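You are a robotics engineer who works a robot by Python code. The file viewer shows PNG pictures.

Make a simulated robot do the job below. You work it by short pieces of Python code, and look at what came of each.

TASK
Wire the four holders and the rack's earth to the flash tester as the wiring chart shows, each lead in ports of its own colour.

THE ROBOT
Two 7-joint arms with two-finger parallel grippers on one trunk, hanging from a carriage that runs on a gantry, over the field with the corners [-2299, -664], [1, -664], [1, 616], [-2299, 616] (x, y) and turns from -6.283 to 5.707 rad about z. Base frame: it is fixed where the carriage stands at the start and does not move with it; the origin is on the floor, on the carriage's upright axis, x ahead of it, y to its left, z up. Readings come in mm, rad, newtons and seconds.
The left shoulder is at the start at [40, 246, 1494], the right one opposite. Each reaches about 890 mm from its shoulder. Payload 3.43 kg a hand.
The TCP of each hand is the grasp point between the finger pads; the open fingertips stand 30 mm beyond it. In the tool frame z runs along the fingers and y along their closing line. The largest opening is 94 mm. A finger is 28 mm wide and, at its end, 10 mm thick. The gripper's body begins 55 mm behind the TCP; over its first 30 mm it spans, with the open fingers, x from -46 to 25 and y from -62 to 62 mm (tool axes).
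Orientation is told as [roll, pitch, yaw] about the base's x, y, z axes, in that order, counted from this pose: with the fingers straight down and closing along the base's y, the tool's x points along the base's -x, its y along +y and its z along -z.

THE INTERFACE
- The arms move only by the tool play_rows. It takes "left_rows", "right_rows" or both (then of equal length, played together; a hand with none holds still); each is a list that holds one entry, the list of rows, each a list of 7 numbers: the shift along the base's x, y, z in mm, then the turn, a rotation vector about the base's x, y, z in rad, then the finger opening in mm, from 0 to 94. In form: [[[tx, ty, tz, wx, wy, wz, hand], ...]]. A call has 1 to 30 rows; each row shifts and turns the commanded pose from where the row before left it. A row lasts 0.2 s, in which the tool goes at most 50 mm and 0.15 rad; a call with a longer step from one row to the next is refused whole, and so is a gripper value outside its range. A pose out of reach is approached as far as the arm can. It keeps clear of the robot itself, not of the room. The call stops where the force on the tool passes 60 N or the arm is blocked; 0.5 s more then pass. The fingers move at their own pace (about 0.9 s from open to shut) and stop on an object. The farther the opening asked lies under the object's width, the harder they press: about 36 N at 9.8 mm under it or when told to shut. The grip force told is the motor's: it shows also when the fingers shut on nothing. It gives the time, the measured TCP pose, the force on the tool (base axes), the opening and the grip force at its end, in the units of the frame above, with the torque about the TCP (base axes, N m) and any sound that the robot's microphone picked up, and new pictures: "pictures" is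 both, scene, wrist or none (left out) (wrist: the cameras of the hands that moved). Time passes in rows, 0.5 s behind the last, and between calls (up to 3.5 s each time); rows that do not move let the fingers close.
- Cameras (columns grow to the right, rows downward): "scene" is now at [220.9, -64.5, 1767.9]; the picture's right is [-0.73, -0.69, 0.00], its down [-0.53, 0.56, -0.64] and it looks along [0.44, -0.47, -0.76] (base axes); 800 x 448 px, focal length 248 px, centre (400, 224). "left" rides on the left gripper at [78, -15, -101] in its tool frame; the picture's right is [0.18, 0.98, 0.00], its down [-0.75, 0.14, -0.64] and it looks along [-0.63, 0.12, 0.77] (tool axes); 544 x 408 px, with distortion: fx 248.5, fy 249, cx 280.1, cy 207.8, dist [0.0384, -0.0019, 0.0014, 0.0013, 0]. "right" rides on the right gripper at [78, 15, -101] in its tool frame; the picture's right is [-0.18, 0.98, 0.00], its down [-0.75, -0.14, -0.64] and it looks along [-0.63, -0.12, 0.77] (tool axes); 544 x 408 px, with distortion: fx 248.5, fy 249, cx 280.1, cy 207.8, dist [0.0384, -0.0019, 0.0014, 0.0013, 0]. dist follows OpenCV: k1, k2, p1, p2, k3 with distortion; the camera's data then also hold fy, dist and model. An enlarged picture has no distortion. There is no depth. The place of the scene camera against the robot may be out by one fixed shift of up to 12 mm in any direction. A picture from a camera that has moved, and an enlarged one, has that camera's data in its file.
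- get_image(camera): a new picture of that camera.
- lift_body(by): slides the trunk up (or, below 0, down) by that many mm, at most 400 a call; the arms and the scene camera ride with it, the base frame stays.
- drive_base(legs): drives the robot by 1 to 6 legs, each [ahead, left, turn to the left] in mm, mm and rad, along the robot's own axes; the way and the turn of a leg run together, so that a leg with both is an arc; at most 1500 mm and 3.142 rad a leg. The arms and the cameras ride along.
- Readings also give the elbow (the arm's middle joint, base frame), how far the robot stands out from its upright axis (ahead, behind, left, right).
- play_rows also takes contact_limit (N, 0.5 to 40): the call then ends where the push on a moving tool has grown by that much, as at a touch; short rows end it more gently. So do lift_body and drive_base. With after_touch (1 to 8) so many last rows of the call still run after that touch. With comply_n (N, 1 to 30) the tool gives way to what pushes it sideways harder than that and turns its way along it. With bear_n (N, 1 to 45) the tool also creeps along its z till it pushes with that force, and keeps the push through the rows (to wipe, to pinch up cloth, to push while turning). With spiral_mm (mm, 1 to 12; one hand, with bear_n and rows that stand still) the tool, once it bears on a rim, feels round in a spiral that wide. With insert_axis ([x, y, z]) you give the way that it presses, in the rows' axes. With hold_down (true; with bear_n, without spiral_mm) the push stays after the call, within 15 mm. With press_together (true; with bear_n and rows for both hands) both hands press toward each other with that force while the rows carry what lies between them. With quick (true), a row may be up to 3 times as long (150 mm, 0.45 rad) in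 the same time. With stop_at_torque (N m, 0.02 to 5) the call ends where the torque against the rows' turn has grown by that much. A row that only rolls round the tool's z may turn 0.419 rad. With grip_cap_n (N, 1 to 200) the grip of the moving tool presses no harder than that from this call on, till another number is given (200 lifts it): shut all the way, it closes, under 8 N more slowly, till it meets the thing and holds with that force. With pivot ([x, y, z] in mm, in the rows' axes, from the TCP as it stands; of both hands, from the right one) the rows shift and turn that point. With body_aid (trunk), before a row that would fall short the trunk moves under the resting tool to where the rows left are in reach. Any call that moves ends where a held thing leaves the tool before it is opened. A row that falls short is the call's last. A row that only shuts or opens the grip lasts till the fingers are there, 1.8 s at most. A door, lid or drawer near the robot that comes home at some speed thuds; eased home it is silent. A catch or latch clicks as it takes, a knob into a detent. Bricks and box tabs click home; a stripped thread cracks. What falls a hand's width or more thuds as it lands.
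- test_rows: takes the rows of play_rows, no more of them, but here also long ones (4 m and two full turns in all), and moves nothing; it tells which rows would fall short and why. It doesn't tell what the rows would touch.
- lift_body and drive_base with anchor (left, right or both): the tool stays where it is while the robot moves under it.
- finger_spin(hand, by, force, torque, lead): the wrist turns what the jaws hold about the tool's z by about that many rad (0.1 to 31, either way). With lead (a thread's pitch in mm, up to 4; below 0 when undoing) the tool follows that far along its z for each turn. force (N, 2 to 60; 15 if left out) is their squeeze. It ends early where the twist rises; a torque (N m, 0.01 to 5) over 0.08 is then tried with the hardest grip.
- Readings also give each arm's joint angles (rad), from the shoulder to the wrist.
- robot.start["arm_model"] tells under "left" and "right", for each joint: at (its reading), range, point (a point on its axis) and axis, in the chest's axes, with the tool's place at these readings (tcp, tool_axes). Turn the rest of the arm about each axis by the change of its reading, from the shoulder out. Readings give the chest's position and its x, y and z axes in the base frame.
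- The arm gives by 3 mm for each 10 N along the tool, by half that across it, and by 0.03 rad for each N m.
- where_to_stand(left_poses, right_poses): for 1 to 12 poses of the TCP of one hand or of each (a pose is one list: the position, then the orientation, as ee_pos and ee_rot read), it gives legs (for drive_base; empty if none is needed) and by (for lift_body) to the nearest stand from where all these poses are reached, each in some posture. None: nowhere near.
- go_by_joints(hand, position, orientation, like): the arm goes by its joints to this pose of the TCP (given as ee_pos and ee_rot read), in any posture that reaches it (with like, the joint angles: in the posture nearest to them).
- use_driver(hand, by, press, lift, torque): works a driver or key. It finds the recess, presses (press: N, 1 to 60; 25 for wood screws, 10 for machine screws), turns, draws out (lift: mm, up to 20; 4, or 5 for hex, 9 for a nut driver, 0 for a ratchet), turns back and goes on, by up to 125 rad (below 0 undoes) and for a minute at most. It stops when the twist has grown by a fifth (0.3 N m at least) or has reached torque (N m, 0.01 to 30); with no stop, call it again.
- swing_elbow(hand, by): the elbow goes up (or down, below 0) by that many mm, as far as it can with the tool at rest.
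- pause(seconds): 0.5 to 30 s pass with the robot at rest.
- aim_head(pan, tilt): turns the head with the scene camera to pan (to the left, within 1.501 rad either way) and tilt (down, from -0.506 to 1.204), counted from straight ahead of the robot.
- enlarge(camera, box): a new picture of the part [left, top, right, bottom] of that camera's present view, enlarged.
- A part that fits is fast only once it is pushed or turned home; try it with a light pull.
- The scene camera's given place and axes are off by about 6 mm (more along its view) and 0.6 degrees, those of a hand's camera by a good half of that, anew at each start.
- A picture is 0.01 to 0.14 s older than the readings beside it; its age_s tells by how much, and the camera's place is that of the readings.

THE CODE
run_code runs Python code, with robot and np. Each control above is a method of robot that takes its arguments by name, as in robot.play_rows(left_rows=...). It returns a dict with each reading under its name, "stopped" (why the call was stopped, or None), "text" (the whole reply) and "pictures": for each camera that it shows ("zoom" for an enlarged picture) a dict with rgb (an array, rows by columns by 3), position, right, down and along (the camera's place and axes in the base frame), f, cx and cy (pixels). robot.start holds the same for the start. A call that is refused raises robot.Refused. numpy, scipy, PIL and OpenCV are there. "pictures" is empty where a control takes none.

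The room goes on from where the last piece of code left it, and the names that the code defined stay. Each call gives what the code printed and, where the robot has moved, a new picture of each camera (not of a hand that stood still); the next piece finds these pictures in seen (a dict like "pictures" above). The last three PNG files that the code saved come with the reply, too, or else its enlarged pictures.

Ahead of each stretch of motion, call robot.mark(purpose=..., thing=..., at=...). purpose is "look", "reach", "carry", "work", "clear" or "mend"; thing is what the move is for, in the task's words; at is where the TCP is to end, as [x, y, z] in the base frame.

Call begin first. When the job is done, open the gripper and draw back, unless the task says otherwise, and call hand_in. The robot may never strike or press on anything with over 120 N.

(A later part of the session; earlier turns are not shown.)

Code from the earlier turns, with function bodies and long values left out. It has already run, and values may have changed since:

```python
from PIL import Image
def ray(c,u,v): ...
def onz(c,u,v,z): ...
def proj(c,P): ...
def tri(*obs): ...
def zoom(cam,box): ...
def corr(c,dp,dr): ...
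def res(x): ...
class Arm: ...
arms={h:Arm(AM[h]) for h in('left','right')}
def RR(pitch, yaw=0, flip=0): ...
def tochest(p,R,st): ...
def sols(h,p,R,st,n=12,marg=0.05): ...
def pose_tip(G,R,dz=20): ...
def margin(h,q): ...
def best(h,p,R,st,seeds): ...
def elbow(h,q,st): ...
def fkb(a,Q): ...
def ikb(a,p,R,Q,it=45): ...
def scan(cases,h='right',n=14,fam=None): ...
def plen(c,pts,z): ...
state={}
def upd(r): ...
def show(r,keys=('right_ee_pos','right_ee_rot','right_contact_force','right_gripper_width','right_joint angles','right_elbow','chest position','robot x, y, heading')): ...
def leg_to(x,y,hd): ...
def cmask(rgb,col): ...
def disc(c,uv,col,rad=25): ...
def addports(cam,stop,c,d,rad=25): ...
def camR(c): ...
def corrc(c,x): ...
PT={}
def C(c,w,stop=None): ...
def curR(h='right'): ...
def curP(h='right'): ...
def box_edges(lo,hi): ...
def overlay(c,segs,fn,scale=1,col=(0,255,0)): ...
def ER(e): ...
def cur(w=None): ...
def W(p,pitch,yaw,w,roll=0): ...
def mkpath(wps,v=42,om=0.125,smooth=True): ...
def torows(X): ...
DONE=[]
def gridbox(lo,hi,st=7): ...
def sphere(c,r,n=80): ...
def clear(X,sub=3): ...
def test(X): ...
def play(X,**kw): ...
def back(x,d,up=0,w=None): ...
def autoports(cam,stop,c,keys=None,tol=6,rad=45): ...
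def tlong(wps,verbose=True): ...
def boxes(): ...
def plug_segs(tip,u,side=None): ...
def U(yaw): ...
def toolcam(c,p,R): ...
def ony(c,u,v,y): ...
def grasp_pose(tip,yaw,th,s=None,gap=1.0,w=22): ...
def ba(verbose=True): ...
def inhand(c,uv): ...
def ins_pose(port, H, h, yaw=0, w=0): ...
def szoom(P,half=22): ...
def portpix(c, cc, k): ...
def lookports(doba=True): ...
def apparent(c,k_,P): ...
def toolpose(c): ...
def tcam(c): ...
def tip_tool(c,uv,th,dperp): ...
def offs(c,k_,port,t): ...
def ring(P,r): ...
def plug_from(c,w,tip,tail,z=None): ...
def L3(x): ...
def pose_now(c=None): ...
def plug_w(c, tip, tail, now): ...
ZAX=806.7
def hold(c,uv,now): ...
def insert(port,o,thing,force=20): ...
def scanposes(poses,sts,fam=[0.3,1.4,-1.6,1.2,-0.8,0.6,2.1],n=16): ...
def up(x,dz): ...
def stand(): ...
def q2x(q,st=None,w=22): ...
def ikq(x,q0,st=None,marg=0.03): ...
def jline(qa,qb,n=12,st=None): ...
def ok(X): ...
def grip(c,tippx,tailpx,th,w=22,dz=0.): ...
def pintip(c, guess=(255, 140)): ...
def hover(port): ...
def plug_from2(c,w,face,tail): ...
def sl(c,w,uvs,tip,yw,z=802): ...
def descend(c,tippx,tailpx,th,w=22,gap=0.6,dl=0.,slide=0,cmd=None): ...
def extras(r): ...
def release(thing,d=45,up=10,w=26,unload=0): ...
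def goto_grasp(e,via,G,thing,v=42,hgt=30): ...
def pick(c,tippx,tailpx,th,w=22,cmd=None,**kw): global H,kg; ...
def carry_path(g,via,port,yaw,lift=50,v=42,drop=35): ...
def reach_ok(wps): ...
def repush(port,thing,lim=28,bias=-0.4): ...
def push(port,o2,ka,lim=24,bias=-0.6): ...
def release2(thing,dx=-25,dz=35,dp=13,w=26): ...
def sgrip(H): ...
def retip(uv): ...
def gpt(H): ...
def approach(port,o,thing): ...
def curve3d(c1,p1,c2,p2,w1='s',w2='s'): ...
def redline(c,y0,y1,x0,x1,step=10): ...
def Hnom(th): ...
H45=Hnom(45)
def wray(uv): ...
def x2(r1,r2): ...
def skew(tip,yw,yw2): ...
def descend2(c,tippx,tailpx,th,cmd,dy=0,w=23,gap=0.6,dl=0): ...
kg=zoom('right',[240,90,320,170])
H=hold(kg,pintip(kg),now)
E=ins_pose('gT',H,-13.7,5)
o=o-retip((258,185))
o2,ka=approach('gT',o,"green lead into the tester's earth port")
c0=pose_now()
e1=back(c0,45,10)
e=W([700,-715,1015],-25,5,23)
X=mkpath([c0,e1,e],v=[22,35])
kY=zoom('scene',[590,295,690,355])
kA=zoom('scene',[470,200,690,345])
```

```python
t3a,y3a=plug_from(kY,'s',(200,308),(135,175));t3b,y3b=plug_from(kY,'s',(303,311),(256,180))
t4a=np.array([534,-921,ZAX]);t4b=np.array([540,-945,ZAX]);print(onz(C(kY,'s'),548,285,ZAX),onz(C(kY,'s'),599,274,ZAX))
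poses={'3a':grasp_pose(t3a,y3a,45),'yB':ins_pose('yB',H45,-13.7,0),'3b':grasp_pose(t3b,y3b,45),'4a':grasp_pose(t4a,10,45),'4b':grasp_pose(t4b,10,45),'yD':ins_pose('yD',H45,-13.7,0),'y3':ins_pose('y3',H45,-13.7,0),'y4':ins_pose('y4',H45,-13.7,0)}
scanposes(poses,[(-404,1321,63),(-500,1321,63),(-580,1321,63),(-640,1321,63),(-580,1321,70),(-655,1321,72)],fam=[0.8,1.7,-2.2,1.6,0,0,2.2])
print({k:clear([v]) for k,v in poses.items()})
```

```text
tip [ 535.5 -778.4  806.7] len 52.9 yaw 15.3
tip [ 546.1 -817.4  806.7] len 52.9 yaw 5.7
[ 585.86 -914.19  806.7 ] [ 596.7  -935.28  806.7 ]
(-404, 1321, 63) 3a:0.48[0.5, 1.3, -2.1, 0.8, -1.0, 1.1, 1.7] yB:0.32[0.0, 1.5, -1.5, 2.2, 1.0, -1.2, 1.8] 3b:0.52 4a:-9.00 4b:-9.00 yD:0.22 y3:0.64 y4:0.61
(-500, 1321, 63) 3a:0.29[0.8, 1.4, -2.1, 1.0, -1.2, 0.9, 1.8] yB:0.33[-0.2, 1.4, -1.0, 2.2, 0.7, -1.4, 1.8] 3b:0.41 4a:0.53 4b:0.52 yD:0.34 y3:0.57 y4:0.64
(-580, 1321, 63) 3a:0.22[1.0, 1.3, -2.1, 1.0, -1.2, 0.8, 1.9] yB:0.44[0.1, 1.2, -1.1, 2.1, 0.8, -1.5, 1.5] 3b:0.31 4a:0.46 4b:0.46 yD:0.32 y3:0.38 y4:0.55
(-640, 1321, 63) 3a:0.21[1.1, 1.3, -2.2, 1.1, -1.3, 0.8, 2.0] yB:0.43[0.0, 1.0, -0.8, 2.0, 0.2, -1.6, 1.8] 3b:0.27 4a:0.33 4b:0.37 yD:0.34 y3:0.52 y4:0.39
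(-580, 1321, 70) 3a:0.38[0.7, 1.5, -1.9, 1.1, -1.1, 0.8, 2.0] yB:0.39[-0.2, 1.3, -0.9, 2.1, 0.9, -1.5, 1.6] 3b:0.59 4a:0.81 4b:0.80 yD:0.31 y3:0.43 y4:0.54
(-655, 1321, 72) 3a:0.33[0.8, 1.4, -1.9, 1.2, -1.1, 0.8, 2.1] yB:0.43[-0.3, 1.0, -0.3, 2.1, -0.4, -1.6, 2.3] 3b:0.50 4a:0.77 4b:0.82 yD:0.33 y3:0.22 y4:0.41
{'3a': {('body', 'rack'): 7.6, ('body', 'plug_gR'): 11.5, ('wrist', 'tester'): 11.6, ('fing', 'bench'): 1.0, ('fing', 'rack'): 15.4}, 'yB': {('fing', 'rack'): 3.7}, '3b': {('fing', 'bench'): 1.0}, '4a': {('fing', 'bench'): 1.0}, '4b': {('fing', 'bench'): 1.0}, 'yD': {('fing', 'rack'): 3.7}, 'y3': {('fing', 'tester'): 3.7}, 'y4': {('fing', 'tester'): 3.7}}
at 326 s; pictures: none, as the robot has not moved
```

```python
G=grasp_pose(skew(t3a,y3a,y3a-5),y3a-5,45,w=23);print(clear([G]))
robot.mark(purpose='reach',thing='yellow lead for holder B',at=L3(G))
r=upd(robot.drive_base(legs=[leg_to(-2,-550,66)]));show(r)
e=pose_now();e[6]=23;print(e.round(2))
via=[W([630,-790,935],20,8,23)]
print(reach_ok([e]+via+[up(G,30),G]),clear(mkpath([e]+via+[up(G,30),G])))
s=r['pictures']['scene'];print(proj(C(s,'s'),PT['yB']),proj(C(s,'s'),t4b),proj(C(s,'s'),PT['r1']))
```

```text
{('body', 'rack'): 14.6, ('body', 'plug_gR'): 16.4, ('wrist', 'tester'): 16.9, ('fing', 'bench'): 1.0, ('fing', 'rack'): 18.2}
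stopped: None {'ee_pos': [726.8, -824.2, 1013.1], 'ee_rot': [0.003, -0.422, 0.136], 'contact_force': [1.0, -0.1, 0.3], 'gripper_width': 23.5, 'joint angles': [0.942, 2.363, -1.841, 1.789, -0.4, 0.065, 2.135], 'elbow': [407.3, -881.5, 1444.9], 'chest position': [0.6, -549.9, 1321.5], 'robot x, y, heading': [3.4, -552.7, 1.157]}
[ 727.67 -824.16 1013.42    0.     -0.42    0.14   23.  ]
(True, 'every row is in reach') {('fing', 'bench'): 1.0, ('body', 'rack'): 14.6, ('body', 'plug_gR'): 16.4, ('fing', 'rack'): 18.2, ('wrist', 'tester'): 16.9}
[478.77 286.5 ] [634.07 351.67] [475.54 211.82]
at 328 s; pictures: scene, right, left
```

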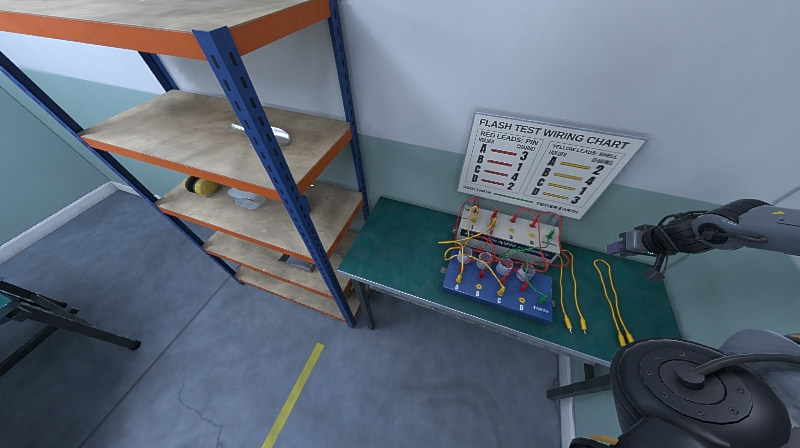

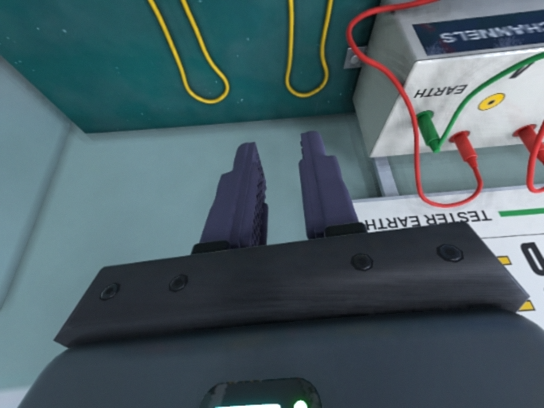

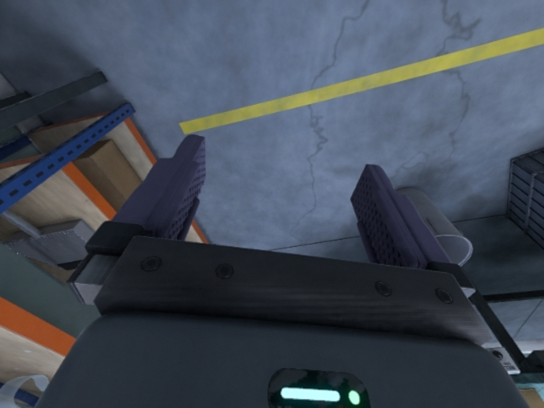

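```python
SB=[425,195,645,345]
kA0=zoom('scene',[500,205,590,285])
X,k1,k5=goto_grasp(e,via,G,'yellow lead for holder B')
```

```text
rows 12 {}
every row is in reach
stopped: None {'ee_pos': [580.9, -767.2, 860.7], 'ee_rot': [-0.004, 0.782, 0.18], 'contact_force': [0.6, 0.1, 0.1], 'gripper_width': 23.5, 'joint angles': [0.552, 1.51, -1.696, 1.119, -1.241, 0.813, 1.923], 'elbow': [558.6, -727.3, 1274.1], 'chest position': [0.6, -550.2, 1321.5], 'robot x, y, heading': [3.5, -553.2, 1.157]}
  off [-1.7 -0.  -1.3] [-0. -0. -0.]
at 331 s; pictures: scene, right, v1.png, v2.png
```

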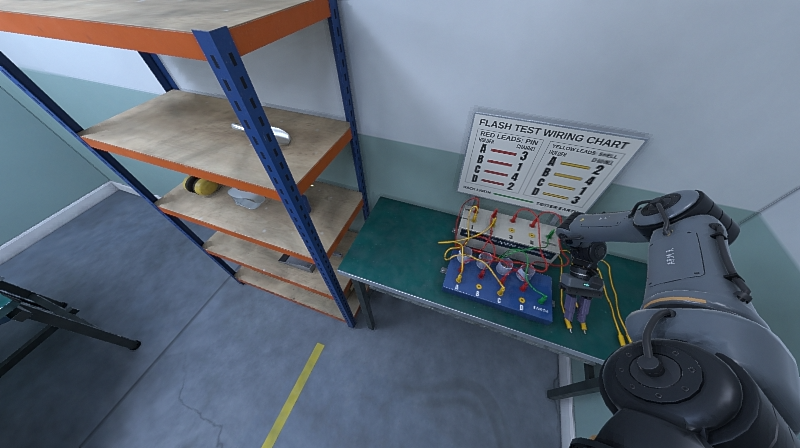

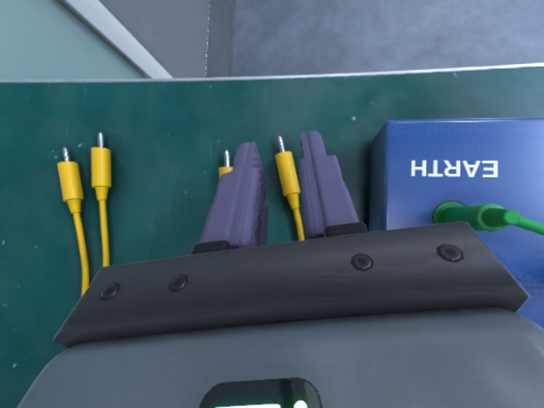

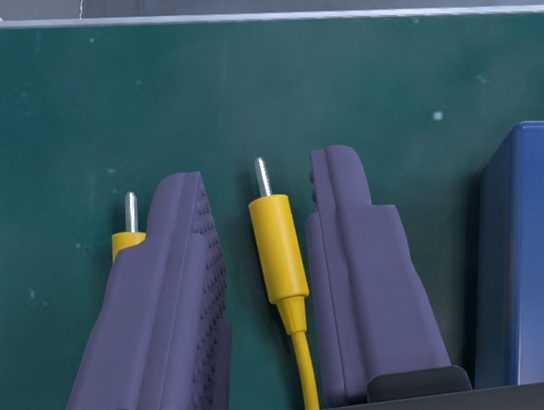

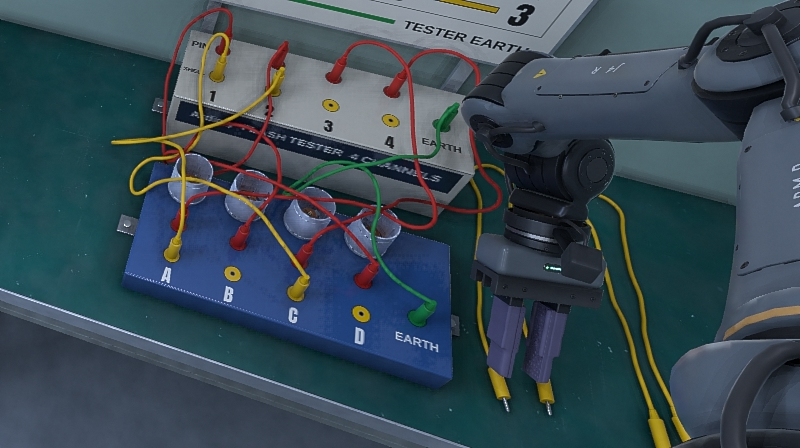

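```python
G,now=descend2(k1,(259,157),(297,333),45,X[-1],dy=-4)
def close_on(G,now):
    global H,kg
    d=G-now;assert np.linalg.norm(d[:2])<3 and abs(d[2])<2.5
    rows=[[0,0,min(0,0.7*d[2]),0,0,0,0]]
    if np.linalg.norm(d[:2])>1.4: rows=[[.6*d[0],.6*d[1],min(0,.7*d[2]),0,0,0,float(G[6])],[0]*7]
    r=play(rows);kg=zoom('right',[240,90,320,170]);now=pose_now(kg);px=pintip(kg);print(px);H=hold(kg,px,now);Image.fromarray(kg['rgb']).save('v2.png');now[6]=0;return now
g=close_on(G,now)
for yw in(0,-8,10):
    I=ins_pose('yB',H,7,yw);E=ins_pose('yB',H,-18,yw)
    wp=[g,up(g,55),W([580,-720,965],10,6,0),W([565,-560,965],-30,yw,0),up(I,35),I,E];print(yw,reach_ok(wp))
```

```text
tip [ 534.6 -778.6  806.7] len 53.8 yaw 14.7
test: every row is in reach
rows 5 clear {('fing', 'bench'): 0.6, ('body', 'plug_gR'): 16.0, ('body', 'rack'): 14.2, ('fing', 'rack'): 18.1, ('wrist', 'tester'): 16.6}
stopped: None {'ee_pos': [582.1, -767.2, 832.0], 'ee_rot': [0.007, 0.791, 0.187], 'contact_force': [0.2, -0.6, -0.5], 'gripper_width': 23.5, 'joint angles': [0.515, 1.401, -1.723, 0.983, -1.218, 0.869, 1.888], 'elbow': [559.4, -706.6, 1241.8], 'chest position': [0.5, -550.1, 1321.5], 'robot x, y, heading': [3.5, -553.2, 1.157]}
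  off [0.3 0.1 0.4] [0.01 0.01 0.  ]
left [-0.56  0.11  0.15 -0.01 -0.01  0.   -0.5 ]
stopped: None {'ee_pos': [582.0, -766.9, 832.1], 'ee_rot': [0.007, 0.792, 0.194], 'contact_force': [-0.1, -0.7, 0.0], 'gripper_width': 10.6, 'joint angles': [0.518, 1.403, -1.724, 0.984, -1.222, 0.862, 1.883], 'elbow': [559.4, -706.6, 1241.8], 'chest position': [0.6, -550.1, 1321.5], 'robot x, y, heading': [3.5, -553.2, 1.157]}
(263.9318181818182, 138.0)
t [16.3  0.9 51.9] s 23.2 th 45.4
0 (False, 'right hand would fall short: row 3, 4, 5, 6 (row 3: joint 7 at its end (1 is at the shoulder); short by 17.0 mm and 0.07 rad; another posture of the arm reaches the last pose; with body_aid the robot looks for a place from which the rows are in reach)')
-8 (False, 'right hand would fall short: row 3, 4, 5, 6 (row 3: joint 7 at its end (1 is at the shoulder); short by 50.0 mm and 0.227 rad; another posture of the arm reaches the last pose; with body_aid the robot looks for a place from which the rows are in reach)')
10 (True, 'every row is in reach')
at 333 s; pictures: scene, right, v1.png, v2.png
```

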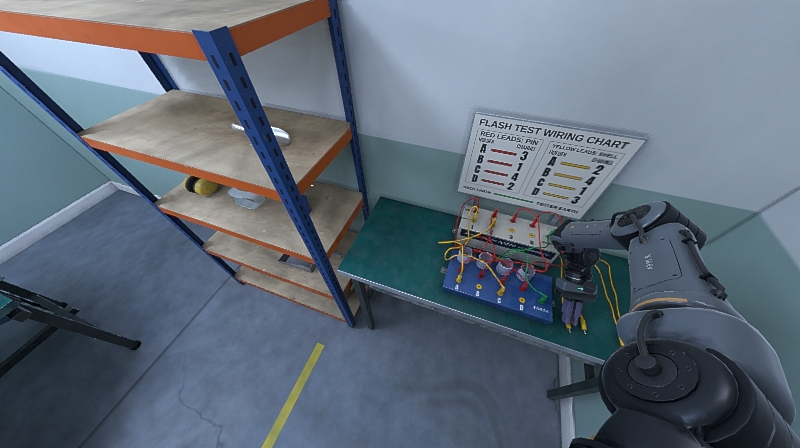

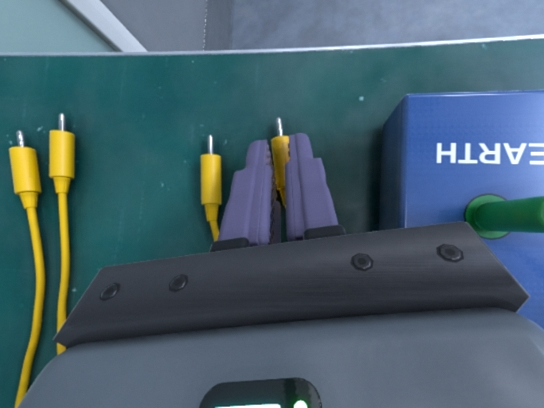

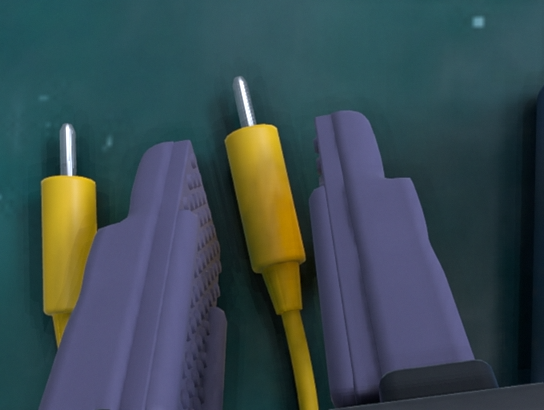

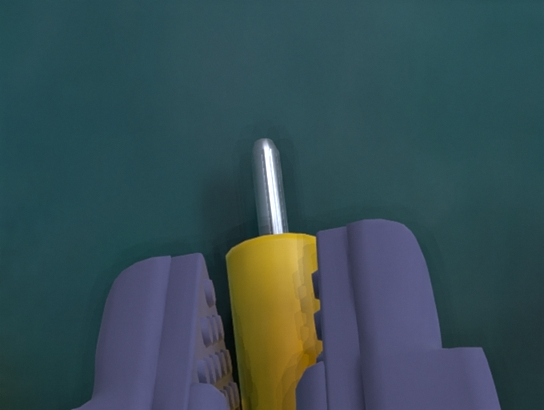

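```python
yw=12;I=ins_pose('yB',H,7,yw);E=ins_pose('yB',H,-13.7,yw)
wp=[g,up(g,55),W([580,-720,965],10,10,0),W([562,-560,965],-30,yw,0),up(I,35),I];print(reach_ok(wp+[up(E,-5)]),clear([E]))
X=mkpath(wp,v=[22,42,42,35,15]);test(X);assert ok(X)
robot.mark(purpose='carry',thing='yellow lead to holder B',at=L3(E));r=play(X);o,k5=hover('yB')
```

```text
(True, 'every row is in reach') {('fing', 'rack'): 3.5}
test: every row is in reach
rows 20 clear {('body', 'rack'): 13.8, ('body', 'plug_gR'): 16.1, ('wrist', 'tester'): 15.4, ('fing', 'bench'): 0.6}
stopped: None {'ee_pos': [552.7, -491.7, 892.6], 'ee_rot': [0.003, -0.782, 0.209], 'contact_force': [-0.5, -0.3, 0.3], 'gripper_width': 10.5, 'joint angles': [0.588, 1.527, -1.78, 2.251, 0.464, -1.311, 1.991], 'elbow': [561.3, -730.0, 1279.6], 'chest position': [0.5, -550.1, 1321.5], 'robot x, y, heading': [3.5, -553.2, 1.157]}
  off [0.1 1.8 1.8] [ 0. -0. -0.]
ports seen {'yB': ([-1.5, 1.6], 1.03)}
[ 0.37 -0.34 -0.13  0.17  0.16  0.07] offset [ 0.63 -1.16 -8.7 ] tip px [264.09 188.96]
at 337 s; pictures: scene, right, v0.png, v1.png
```

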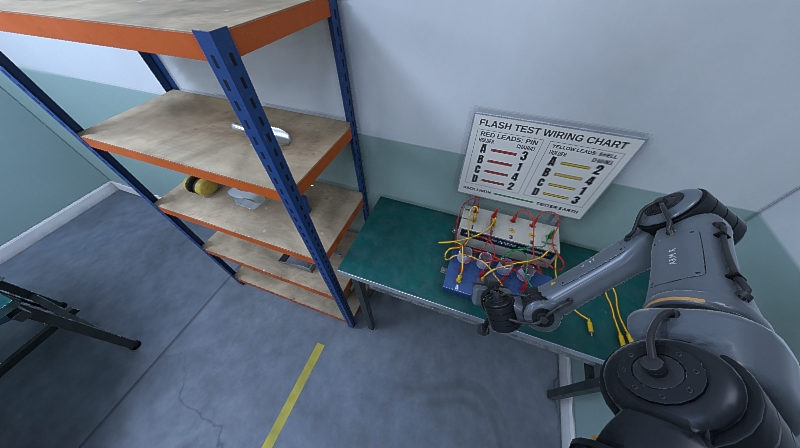

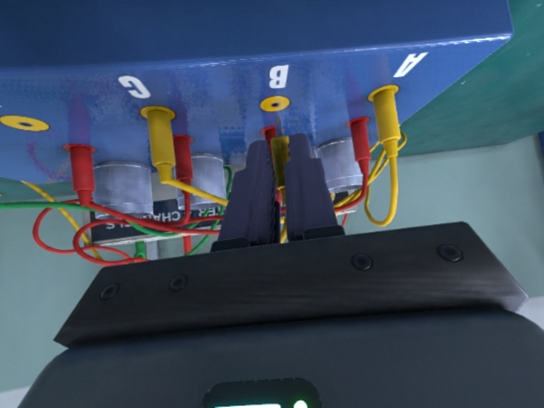

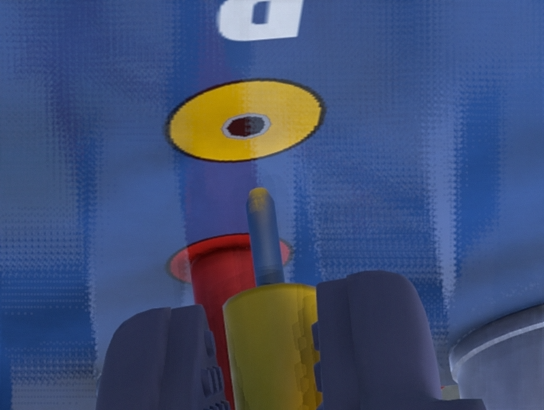

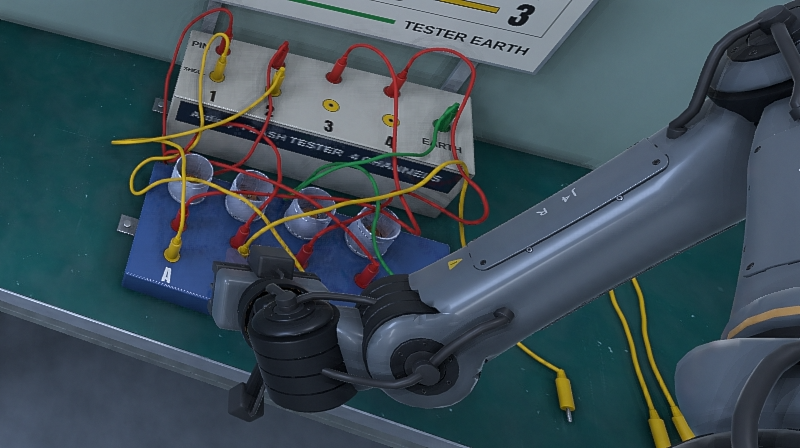

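```python
o=o-retip((259,187));print(o)
o2,ka=approach('yB',o,'yellow lead into holder B');r=push('yB',o2,ka)
```

```text
tip moved [ 0.5 -0.5 -0.5]
[ 1.08 -0.71 -8.7 ]
stopped: None {'ee_pos': [552.9, -491.1, 884.7], 'ee_rot': [0.005, -0.784, 0.205], 'contact_force': [-0.1, -0.2, -0.1], 'gripper_width': 10.5, 'joint angles': [0.585, 1.506, -1.794, 2.227, 0.511, -1.304, 1.962], 'elbow': [558.5, -725.1, 1275.8], 'chest position': [0.6, -550.1, 1321.5], 'robot x, y, heading': [3.5, -553.2, 1.157]}
ports seen {}
offset now [-0.7 -0.8 -2.1]
stopped: stopped in row 7 (right hand): the force on the tool changed by as much as was asked; the commanded pose now lies on the row's line, as far along as the tool got {'ee_pos': [557.0, -492.6, 882.6], 'ee_rot': [0.012, -0.801, 0.196], 'contact_force': [0.2, 0.0, 0.0], 'gripper_width': 10.5, 'joint angles': [0.586, 1.477, -1.838, 2.201, 0.668, -1.302, 1.85], 'elbow': [559.1, -722.3, 1263.3], 'chest position': [0.8, -550.1, 1321.3], 'robot x, y, heading': [3.5, -553.2, 1.157]}
[]
tip - port [ 5.1  0.8 -0.7]
at 340 s; pictures: scene, right, v0.png
```

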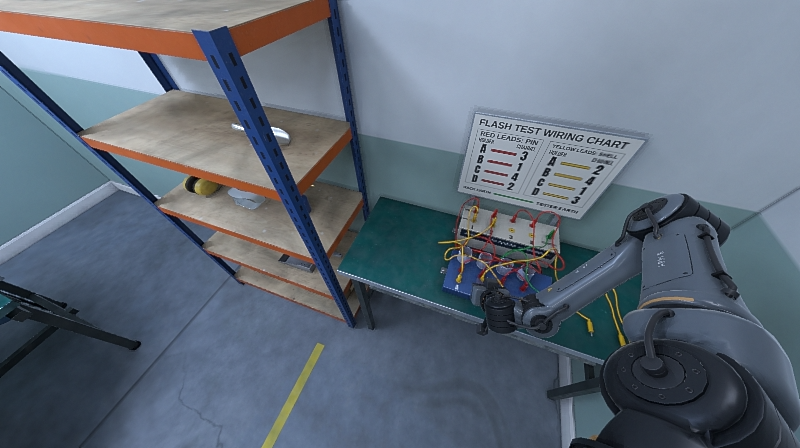

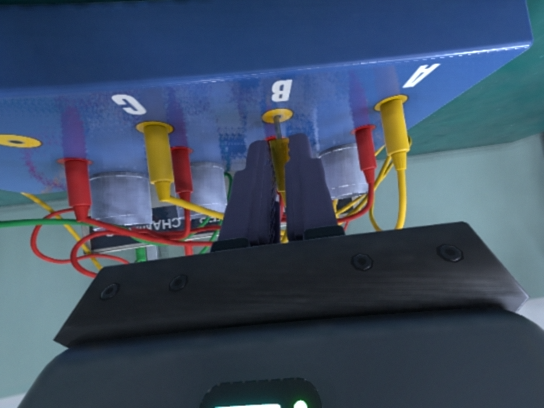

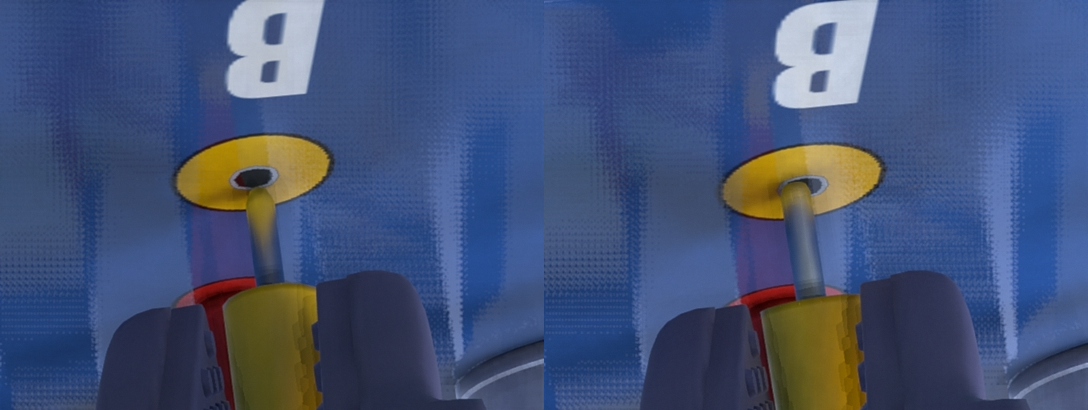

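```python
kb=zoom('right',[255,100,300,145]);Image.fromarray(kb['rgb']).save('v0.png')
k_,pc=lookports();print('grip offset',offs(pc,k_,'yB',gpt(H)).round(1),'tip offset',offs(pc,k_,'yB',H['t']).round(1))
cb=C(kb,'r',k_);print('port px',proj(cb,PT['yB']),'pose',pose_now(kb).round(3),toolpose(kb)[0]);print('model tip px',proj(C(tcam(kb),'r'),H['t']))
print(r['text'])
```

```text
ports seen {'yB': ([-0.4, 2.8], 0.91)}
grip offset [ -4.6  -0.9 -36. ] tip offset [-5.  -0.9  1.3]
port px [268.51 140.2 ] pose [ 557.13 -492.69  882.54    0.01   -0.8     0.2    10.5 ] [ 557.27 -492.79  882.49]
model tip px [274.45 153.46]
clock: 339.9
left_ee_pos: [-144.3, -18.1, 940.8]
left_ee_rot: [0.001, 0.002, 1.158]
left_contact_force: [0.7, 0.3, 0.9]
left_wrist_torque: [0.05, 0.01, -0.02]
left_gripper_width: 94.0
left_gripper_force: 0.1
left_joint angles: [1.201, 1.073, -1.445, 1.834, -1.419, -0.22, 2.304]
left_elbow: [-396.9, -142.5, 1256.9]
right_ee_pos: [557.0, -492.6, 882.6]
right_ee_rot: [0.012, -0.801, 0.196]
right_contact_force: [0.2, 0.0, 0.0]
right_wrist_torque: [-0.02, 0.03, 0.02]
right_gripper_width: 10.5
right_gripper_force: 35.9
right_joint angles: [0.586, 1.477, -1.838, 2.201, 0.668, -1.302, 1.85]
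right_elbow: [559.1, -722.3, 1263.3]
right joints allow a turn about the tool's z of: [1.222, -5.236]
trunk travel left (down, up): [-474.0, 307.0]
robot x, y, heading: [3.5, -553.2, 1.157]
stands out: [500.0, 94.0, 602.0, 653.0]
chest position: [0.8, -550.1, 1321.3]
chest axes: [[0.402, 0.9156, 0.0001], [-0.9156, 0.402, -0.0002], [-0.0002, 0.0, 1.0]]
head pan, tilt: [-0.813, 0.871]
stopped in row 7 (right hand): the force on the tool changed by as much as was asked; the commanded pose now lies on the row's line, as far along as the tool got
at 340 s; pictures: v0.png
```

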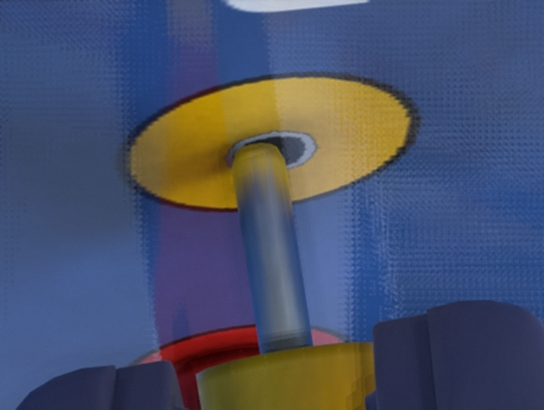

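```python
robot.mark(purpose='mend',thing='yellow lead into holder B',at=L3(curP()+[-4.6,0,-13]))
r=play([[-0.1,1.0,0.4,0,0,0,0]]+[[-0.25,0,-1.3,0,0,0,0]]*4,contact_limit=10);extras(r)
kb=zoom('right',[255,100,300,145]);Image.fromarray(kb['rgb']).save('v0.png');p=pose_now(kb);print('grip - port',(p[:3]+ER(p[3:6])@gpt(H)-PT['yB']).round(1))
```

```text
stopped: None {'ee_pos': [556.2, -490.9, 879.5], 'ee_rot': [0.007, -0.806, 0.194], 'contact_force': [0.9, -3.2, 5.5], 'gripper_width': 10.5, 'joint angles': [0.59, 1.457, -1.847, 2.189, 0.698, -1.311, 1.827], 'elbow': [559.9, -718.9, 1256.2], 'chest position': [0.9, -550.4, 1321.6], 'robot x, y, heading': [3.5, -553.2, 1.157]}
[]
grip - port [ 4.4  1.9 33.2]
at 341 s; pictures: scene, v0.png
```

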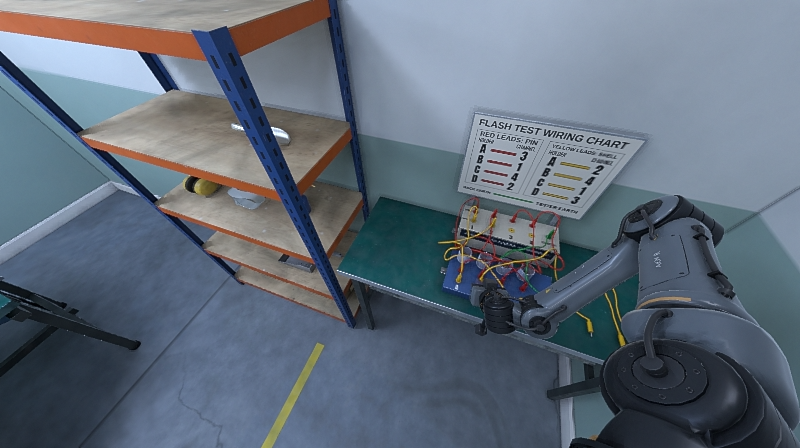

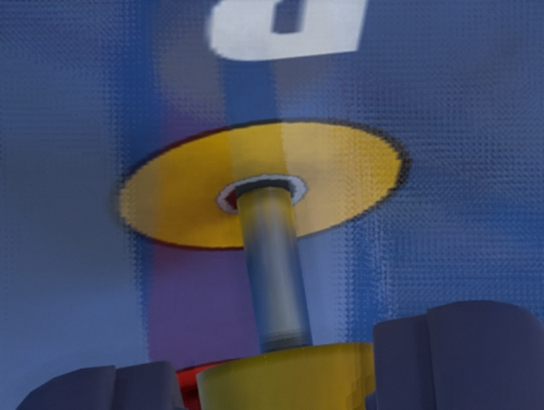

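```python
r=play([[-1.4,-0.6,-0.3,0,0,0,0]]*3,contact_limit=18);extras(r)
kb=zoom('right',[255,100,300,145]);Image.fromarray(kb['rgb']).save('v0.png');p=pose_now(kb);print('grip - port',(p[:3]+ER(p[3:6])@gpt(H)-PT['yB']).round(1))
```

```text
stopped: None {'ee_pos': [556.9, -490.7, 878.5], 'ee_rot': [0.007, -0.815, 0.195], 'contact_force': [5.0, -2.2, 5.0], 'gripper_width': 10.5, 'joint angles': [0.611, 1.428, -1.906, 2.18, 0.85, -1.319, 1.712], 'elbow': [557.0, -713.7, 1249.5], 'chest position': [2.1, -550.8, 1320.6], 'robot x, y, heading': [3.5, -553.2, 1.157]}
[]
grip - port [ 5.2  2.9 33. ]
at 342 s; pictures: scene, v0.png
```

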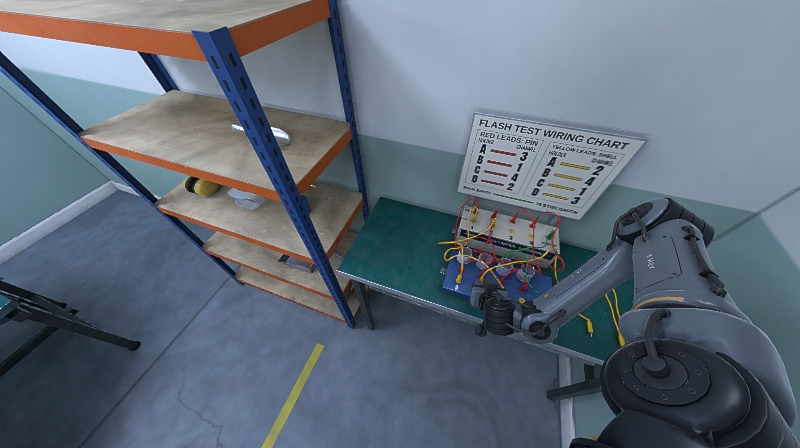

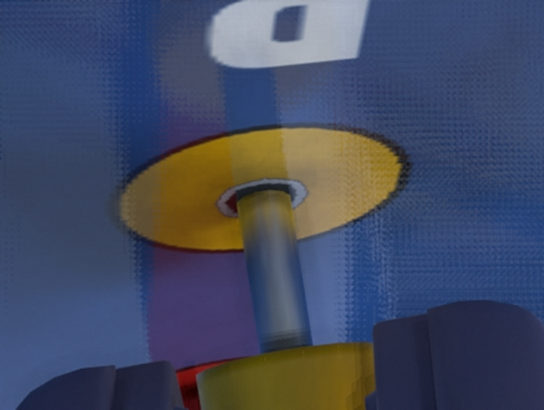

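```python
a=arms['right']
def jac(q):
    x,Rx,P,A=fkb(a,np.array([q]));J=np.concatenate([np.cross(A,x[:,None]-P)/300,A],2).transpose(0,2,1)[0];return J,x[0]
for q in ([0.588,1.527,-1.78,2.251,0.464,-1.311,1.991],[0.59,1.457,-1.847,2.189,0.698,-1.311,1.827],state['right_joint angles'],[0.775,1.562,-2.578,2.18,1.295,-0.977,1.655],[1.117,2.211,-2.267,1.744,0.129,-0.417,2.218]):
    J,x=jac(q);u,s_,vt=np.linalg.svd(J);Rz=np.array(state['chest axes']).T;print(s_.round(3),(Rz@u[:3,-1]).round(2),(Rz@u[3:,-1]).round(2),'null',vt[-1].round(2),'fk',(Rz@x+state['chest position']).round(1))
print(robot.test_rows(right_rows=[[[-2,-0.5,0,0,0,0,0]]*2+[[0,0,-3,0,0,0,0]]*6])['text'])
```

```text
[2.89 2.76 1.21 0.78 0.52 0.03] [0.38 0.28 0.1 ] [-0.41  0.72 -0.28] null [-0.7  -0.01  0.69 -0.    0.1   0.   -0.11] fk [ 553.7 -493.2  892.2]
[2.91 2.74 1.24 0.75 0.54 0.05] [0.46 0.22 0.02] [-0.31  0.78 -0.18] null [-0.68 -0.01  0.68 -0.01  0.18  0.02 -0.23] fk [ 557.9 -490.8  878.2]
[2.9  2.7  1.27 0.73 0.55 0.05] [ 0.51  0.19 -0.03] [-0.24  0.8  -0.11] null [ 0.66  0.02 -0.67  0.01 -0.2  -0.02  0.27] fk [ 556.6 -491.8  877.7]
[2.88 2.37 1.41 0.56 0.5  0.14] [-0.6  -0.02 -0.07] [ 0.08 -0.79  0.01] null [-0.7   0.01  0.71  0.   -0.01  0.   -0.  ] fk [ 550.4 -660.7  876.9]
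[3.34 2.59 1.3  0.67 0.53 0.36] [0.21 0.24 0.46] [-0.17  0.71 -0.4 ] null [ 0.7   0.34 -0.06  0.01 -0.39  0.04 -0.49] fk [ 753.2 -845.1  942.7]
every row is in reach
at 342 s; pictures: scene
```

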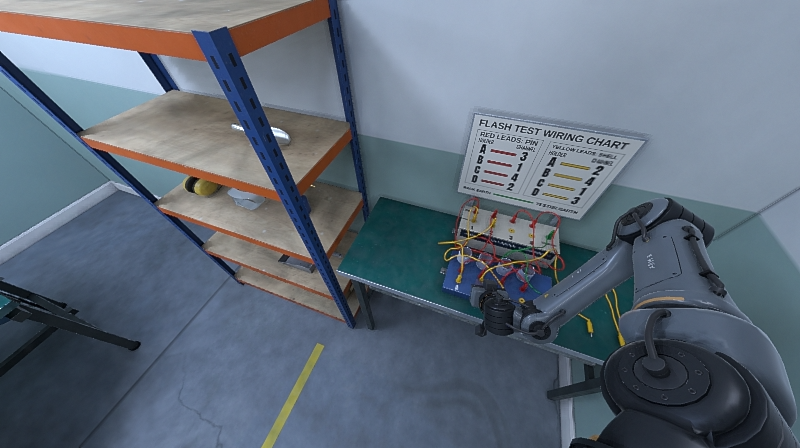

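```python
ax=U(11.2+90)
r=play([[-1.3,-0.5,-0.1,0.009*ax[0],0.009*ax[1],0,0]]*3,contact_limit=15);extras(r)
kb=zoom('right',[255,100,300,145]);Image.fromarray(kb['rgb']).save('v0.png');p=pose_now(kb);print('grip - port',(p[:3]+ER(p[3:6])@gpt(H)-PT['yB']).round(1))
```

```text
stopped: None {'ee_pos': [553.8, -491.1, 876.6], 'ee_rot': [0.017, -0.786, 0.186], 'contact_force': [4.8, 0.3, 3.3], 'gripper_width': 10.5, 'joint angles': [0.564, 1.48, -1.794, 2.204, 0.56, -1.306, 1.946], 'elbow': [555.8, -722.7, 1264.6], 'chest position': [1.8, -550.6, 1320.6], 'robot x, y, heading': [3.4, -553.2, 1.157]}
[]
grip - port [ 1.3  1.4 30.7]
at 343 s; pictures: scene, right, v0.png
```

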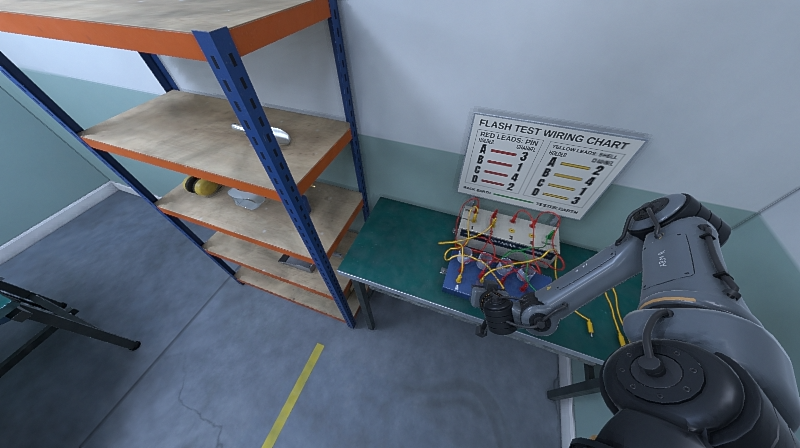

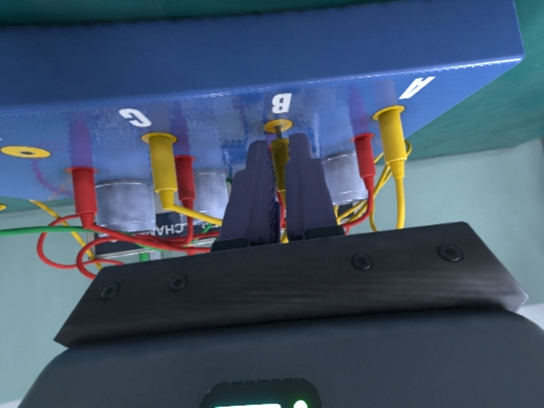

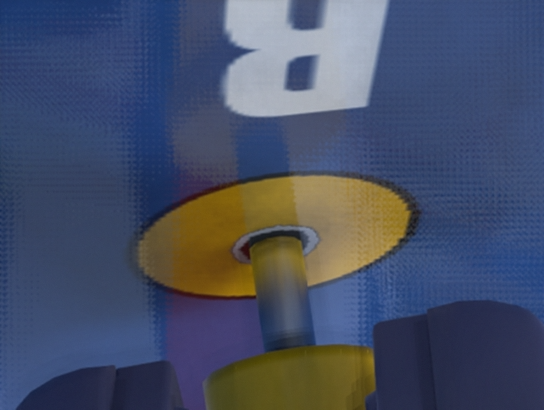

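```python
rows=[[-0.1,-0.25,-2,0.002*ax[0],0.002*ax[1],0,0]]*4+[[0,0,-2,0.002*ax[0],0.002*ax[1],0,0]]*6
r=play(rows,contact_limit=22);extras(r)
kb=zoom('right',[240,80,320,160]);Image.fromarray(kb['rgb']).save('v0.png');p=pose_now(kb);print('grip - port',(p[:3]+ER(p[3:6])@gpt(H)-PT['yB']).round(1))
```

```text
stopped: stopped in row 9 (right hand): the force on the tool changed by as much as was asked; the commanded pose now lies on the row's line, as far along as the tool got {'ee_pos': [550.9, -492.4, 869.2], 'ee_rot': [0.006, -0.787, 0.187], 'contact_force': [1.0, -2.9, 2.8], 'gripper_width': 10.5, 'joint angles': [0.557, 1.454, -1.791, 2.18, 0.559, -1.319, 1.953], 'elbow': [561.1, -719.2, 1258.6], 'chest position': [2.0, -550.2, 1320.2], 'robot x, y, heading': [3.5, -553.2, 1.157]}
['heard: snap']
grip - port [-0.3  0.9 22.5]
at 346 s; pictures: scene, right, v0.png
```

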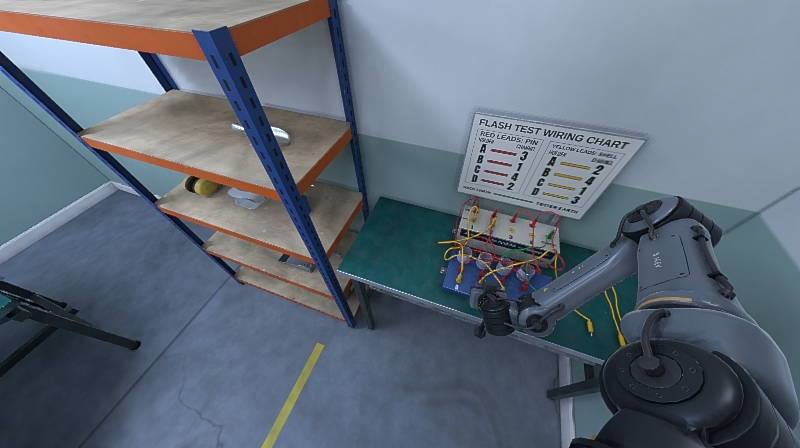

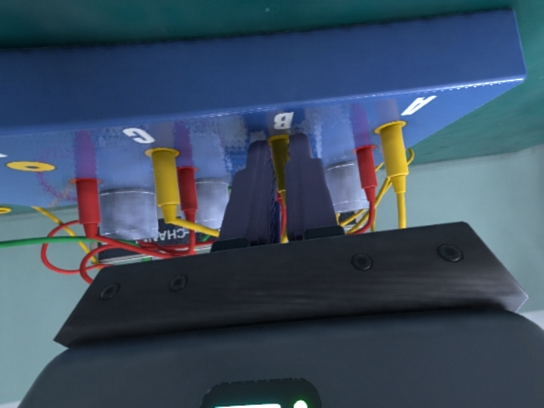

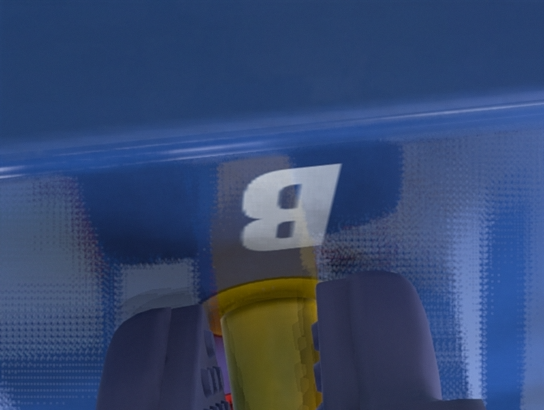

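```python
kY=zoom('scene',[560,300,640,350]);Image.fromarray(kY['rgb']).save('v1.png')
e=release2('yellow lead in holder B',dx=-26,dz=40,dp=13);DONE.append('yB')
kA1=zoom('scene',[500,205,590,285]);Image.fromarray(kA1['rgb']).save('v2.png')
```

```text
stopped: None {'ee_pos': [525.4, -495.3, 909.5], 'ee_rot': [0.007, -0.557, 0.184], 'contact_force': [0.4, 0.1, -0.6], 'gripper_width': 25.9, 'joint angles': [-0.763, 0.318, 0.318, 2.353, 0.075, -1.326, 0.944], 'elbow': [267.1, -840.3, 1072.8], 'chest position': [0.1, -550.7, 1321.8], 'robot x, y, heading': [3.5, -553.2, 1.157]}
at 350 s; pictures: scene, right, v1.png, v0.png, v2.png
```

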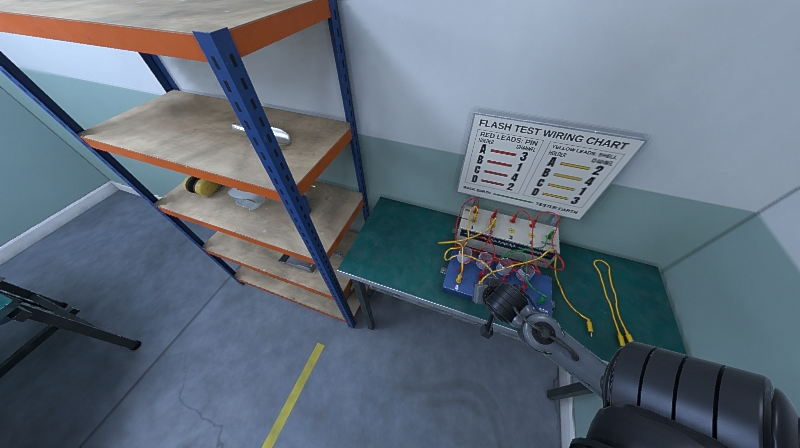

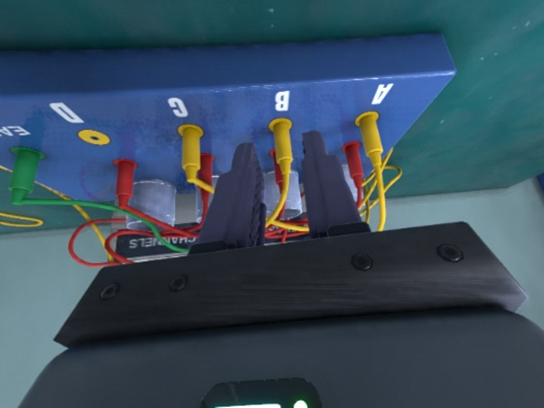

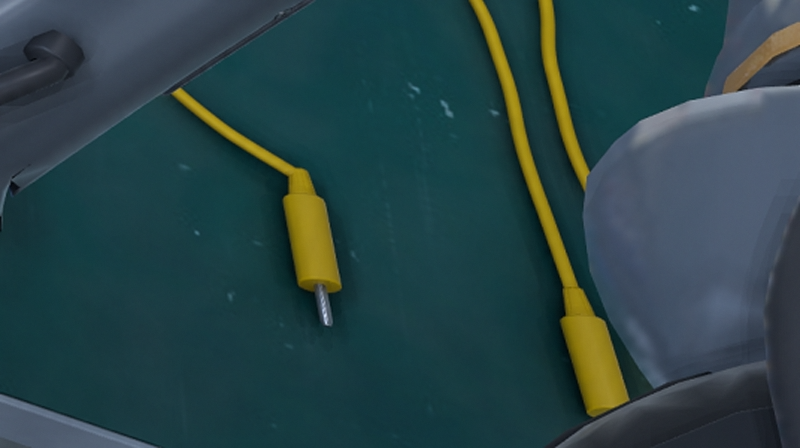

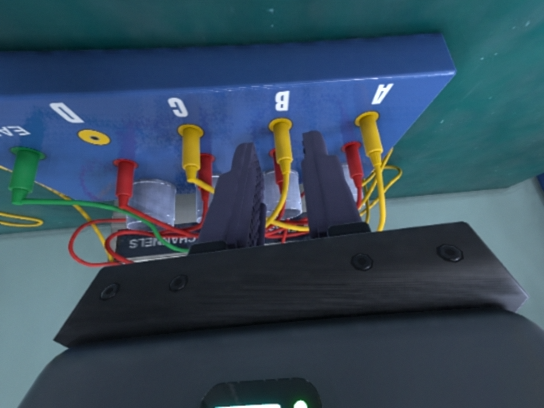

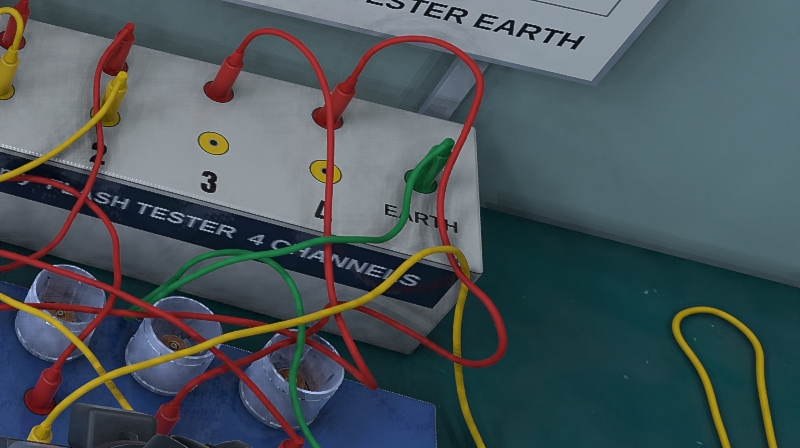

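```python
t3b,y3b=plug_from(kY,'s',(327,325),(298,170));e[6]=23
cs=C(kA1,'s')
for uv,z in [((322,75),972),((331,120),965),((330,170),958),((328,230),950),((331,290),940)]: print(uv,onz(cs,*uv,z).round(0))
for uv,z in [((405,225),905),((375,240),902),((330,239),902),((280,248),900)]: print('g',uv,onz(cs,*uv,z).round(0))
G=grasp_pose(t3b,y3b,45,w=23)
for via in ([W([525,-620,935],-10,10,23),W([560,-770,915],30,6,23)],[W([530,-640,945],0,10,23),W([570,-790,905],35,6,23)],[W([520,-640,935],-25,10,23),W([560,-790,915],15,6,23)]):
    print(reach_ok([e]+via+[up(G,30),G]),clear(mkpath([e]+via+[up(G,30)])))
```

```text
tip [ 545.8 -836.1  806.7] len 53.5 yaw 3.7
(322, 75) [ 807. -594.  972.]
(331, 120) [ 779. -603.  965.]
(330, 170) [ 747. -606.  958.]
(328, 230) [ 709. -608.  950.]
(331, 290) [ 676. -615.  940.]
g (405, 225) [ 767. -668.  905.]
g (375, 240) [ 752. -652.  902.]
g (330, 239) [ 744. -627.  902.]
g (280, 248) [ 728. -599.  900.]
(False, 'right hand would fall short: row 2, 3, 4 (row 2: joint 1, 5 at its end (1 is at the shoulder); short by 141.0 mm and 0.628 rad; another posture of the arm reaches the last pose; with body_aid the robot looks for a place from which the rows are in reach)') {}
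(False, 'right hand would fall short: row 1, 2, 3, 4 (row 1: joint 1, 5 at its end (1 is at the shoulder); short by 29.0 mm and 0.105 rad; another posture of the arm reaches the last pose; with body_aid the robot looks for a place from which the rows are in reach)') {}
(False, 'right hand would fall short: row 2, 3, 4 (row 2: joint 1, 5 at its end (1 is at the shoulder); short by 84.0 mm and 0.384 rad; another posture of the arm reaches the last pose; with body_aid the robot looks for a place from which the rows are in reach)') {}
at 350 s; pictures: scene
```

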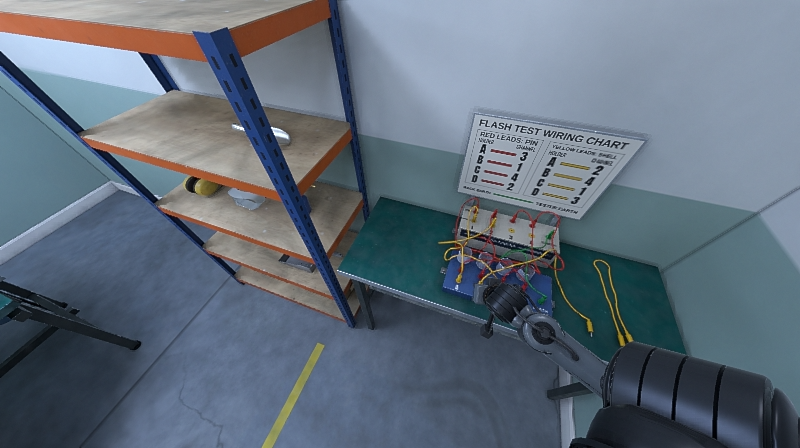

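```python
res=[]
for v1 in [([545,-520,950],-5,10),([540,-500,935],10,10),([560,-560,970],-25,10),([540,-500,940],30,10),([560,-520,960],0,-10),([540,-540,950],-10,30),([520,-480,930],-20,-15)]:
    via=[W(v1[0],v1[1],v1[2],23),W([575,-730,945],30,6,23)]
    o_,t_=reach_ok([e]+via+[up(G,30),G]);print(v1,o_,t_[:110])
```

```text
([545, -520, 950], -5, 10) False right hand would fall short: row 2, 3, 4 (row 2: joint 1, 5 at its end (1 is at the shoulder); short by 164.0 
([540, -500, 935], 10, 10) False right hand would fall short: row 2, 3, 4 (row 2: joint 1, 5 at its end (1 is at the shoulder); short by 161.0 
([560, -560, 970], -25, 10) False right hand would fall short: row 2, 3, 4 (row 2: joint 1, 5 at its end (1 is at the shoulder); short by 134.0 
([540, -500, 940], 30, 10) True every row is in reach
([560, -520, 960], 0, -10) False right hand would fall short: row 1, 2, 3, 4 (row 1: joint 6 at its end (1 is at the shoulder); short by 11.0 m
([540, -540, 950], -10, 30) False right hand would fall short: row 2, 3, 4 (row 2: joint 1, 5 at its end (1 is at the shoulder); short by 150.0 
([520, -480, 930], -20, -15) False right hand would fall short: row 2, 3, 4 (row 2: the arm would meet the robot's body; short by 178.0 mm and 0.
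at 350 s; pictures: scene
```

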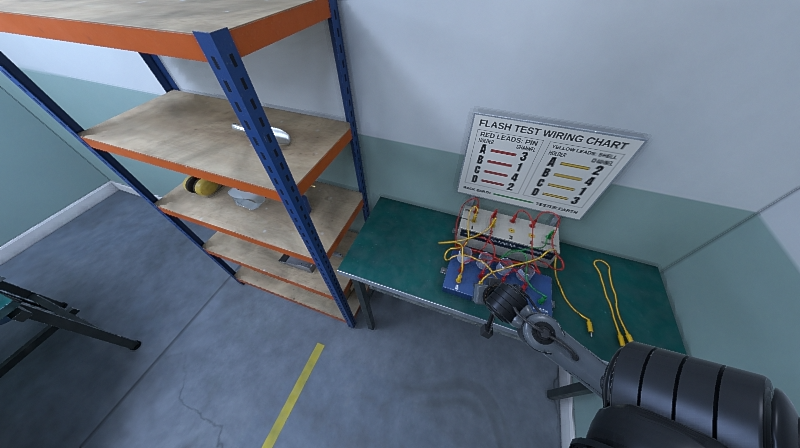

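```python
best=None
for y1 in(-560,-540,-520,-500):
    via=[W([535,y1,940],28,10,23),W([550,-730,935],38,6,23)]
    X=mkpath([e]+via+[up(G,30)],v=[42,42,32]);o_=ok(np.vstack([X,G[None]]));print(y1,o_,len(X),clear(X))
    if o_ and best is None: best=via
if best is not None: X,k1,k5=goto_grasp(e,best,G,'yellow lead, plug for channel 4')
```

```text
-560 False 20 {}
-540 False 21 {}
-520 False 21 {}
-500 False 22 {}
at 350 s; pictures: scene
```

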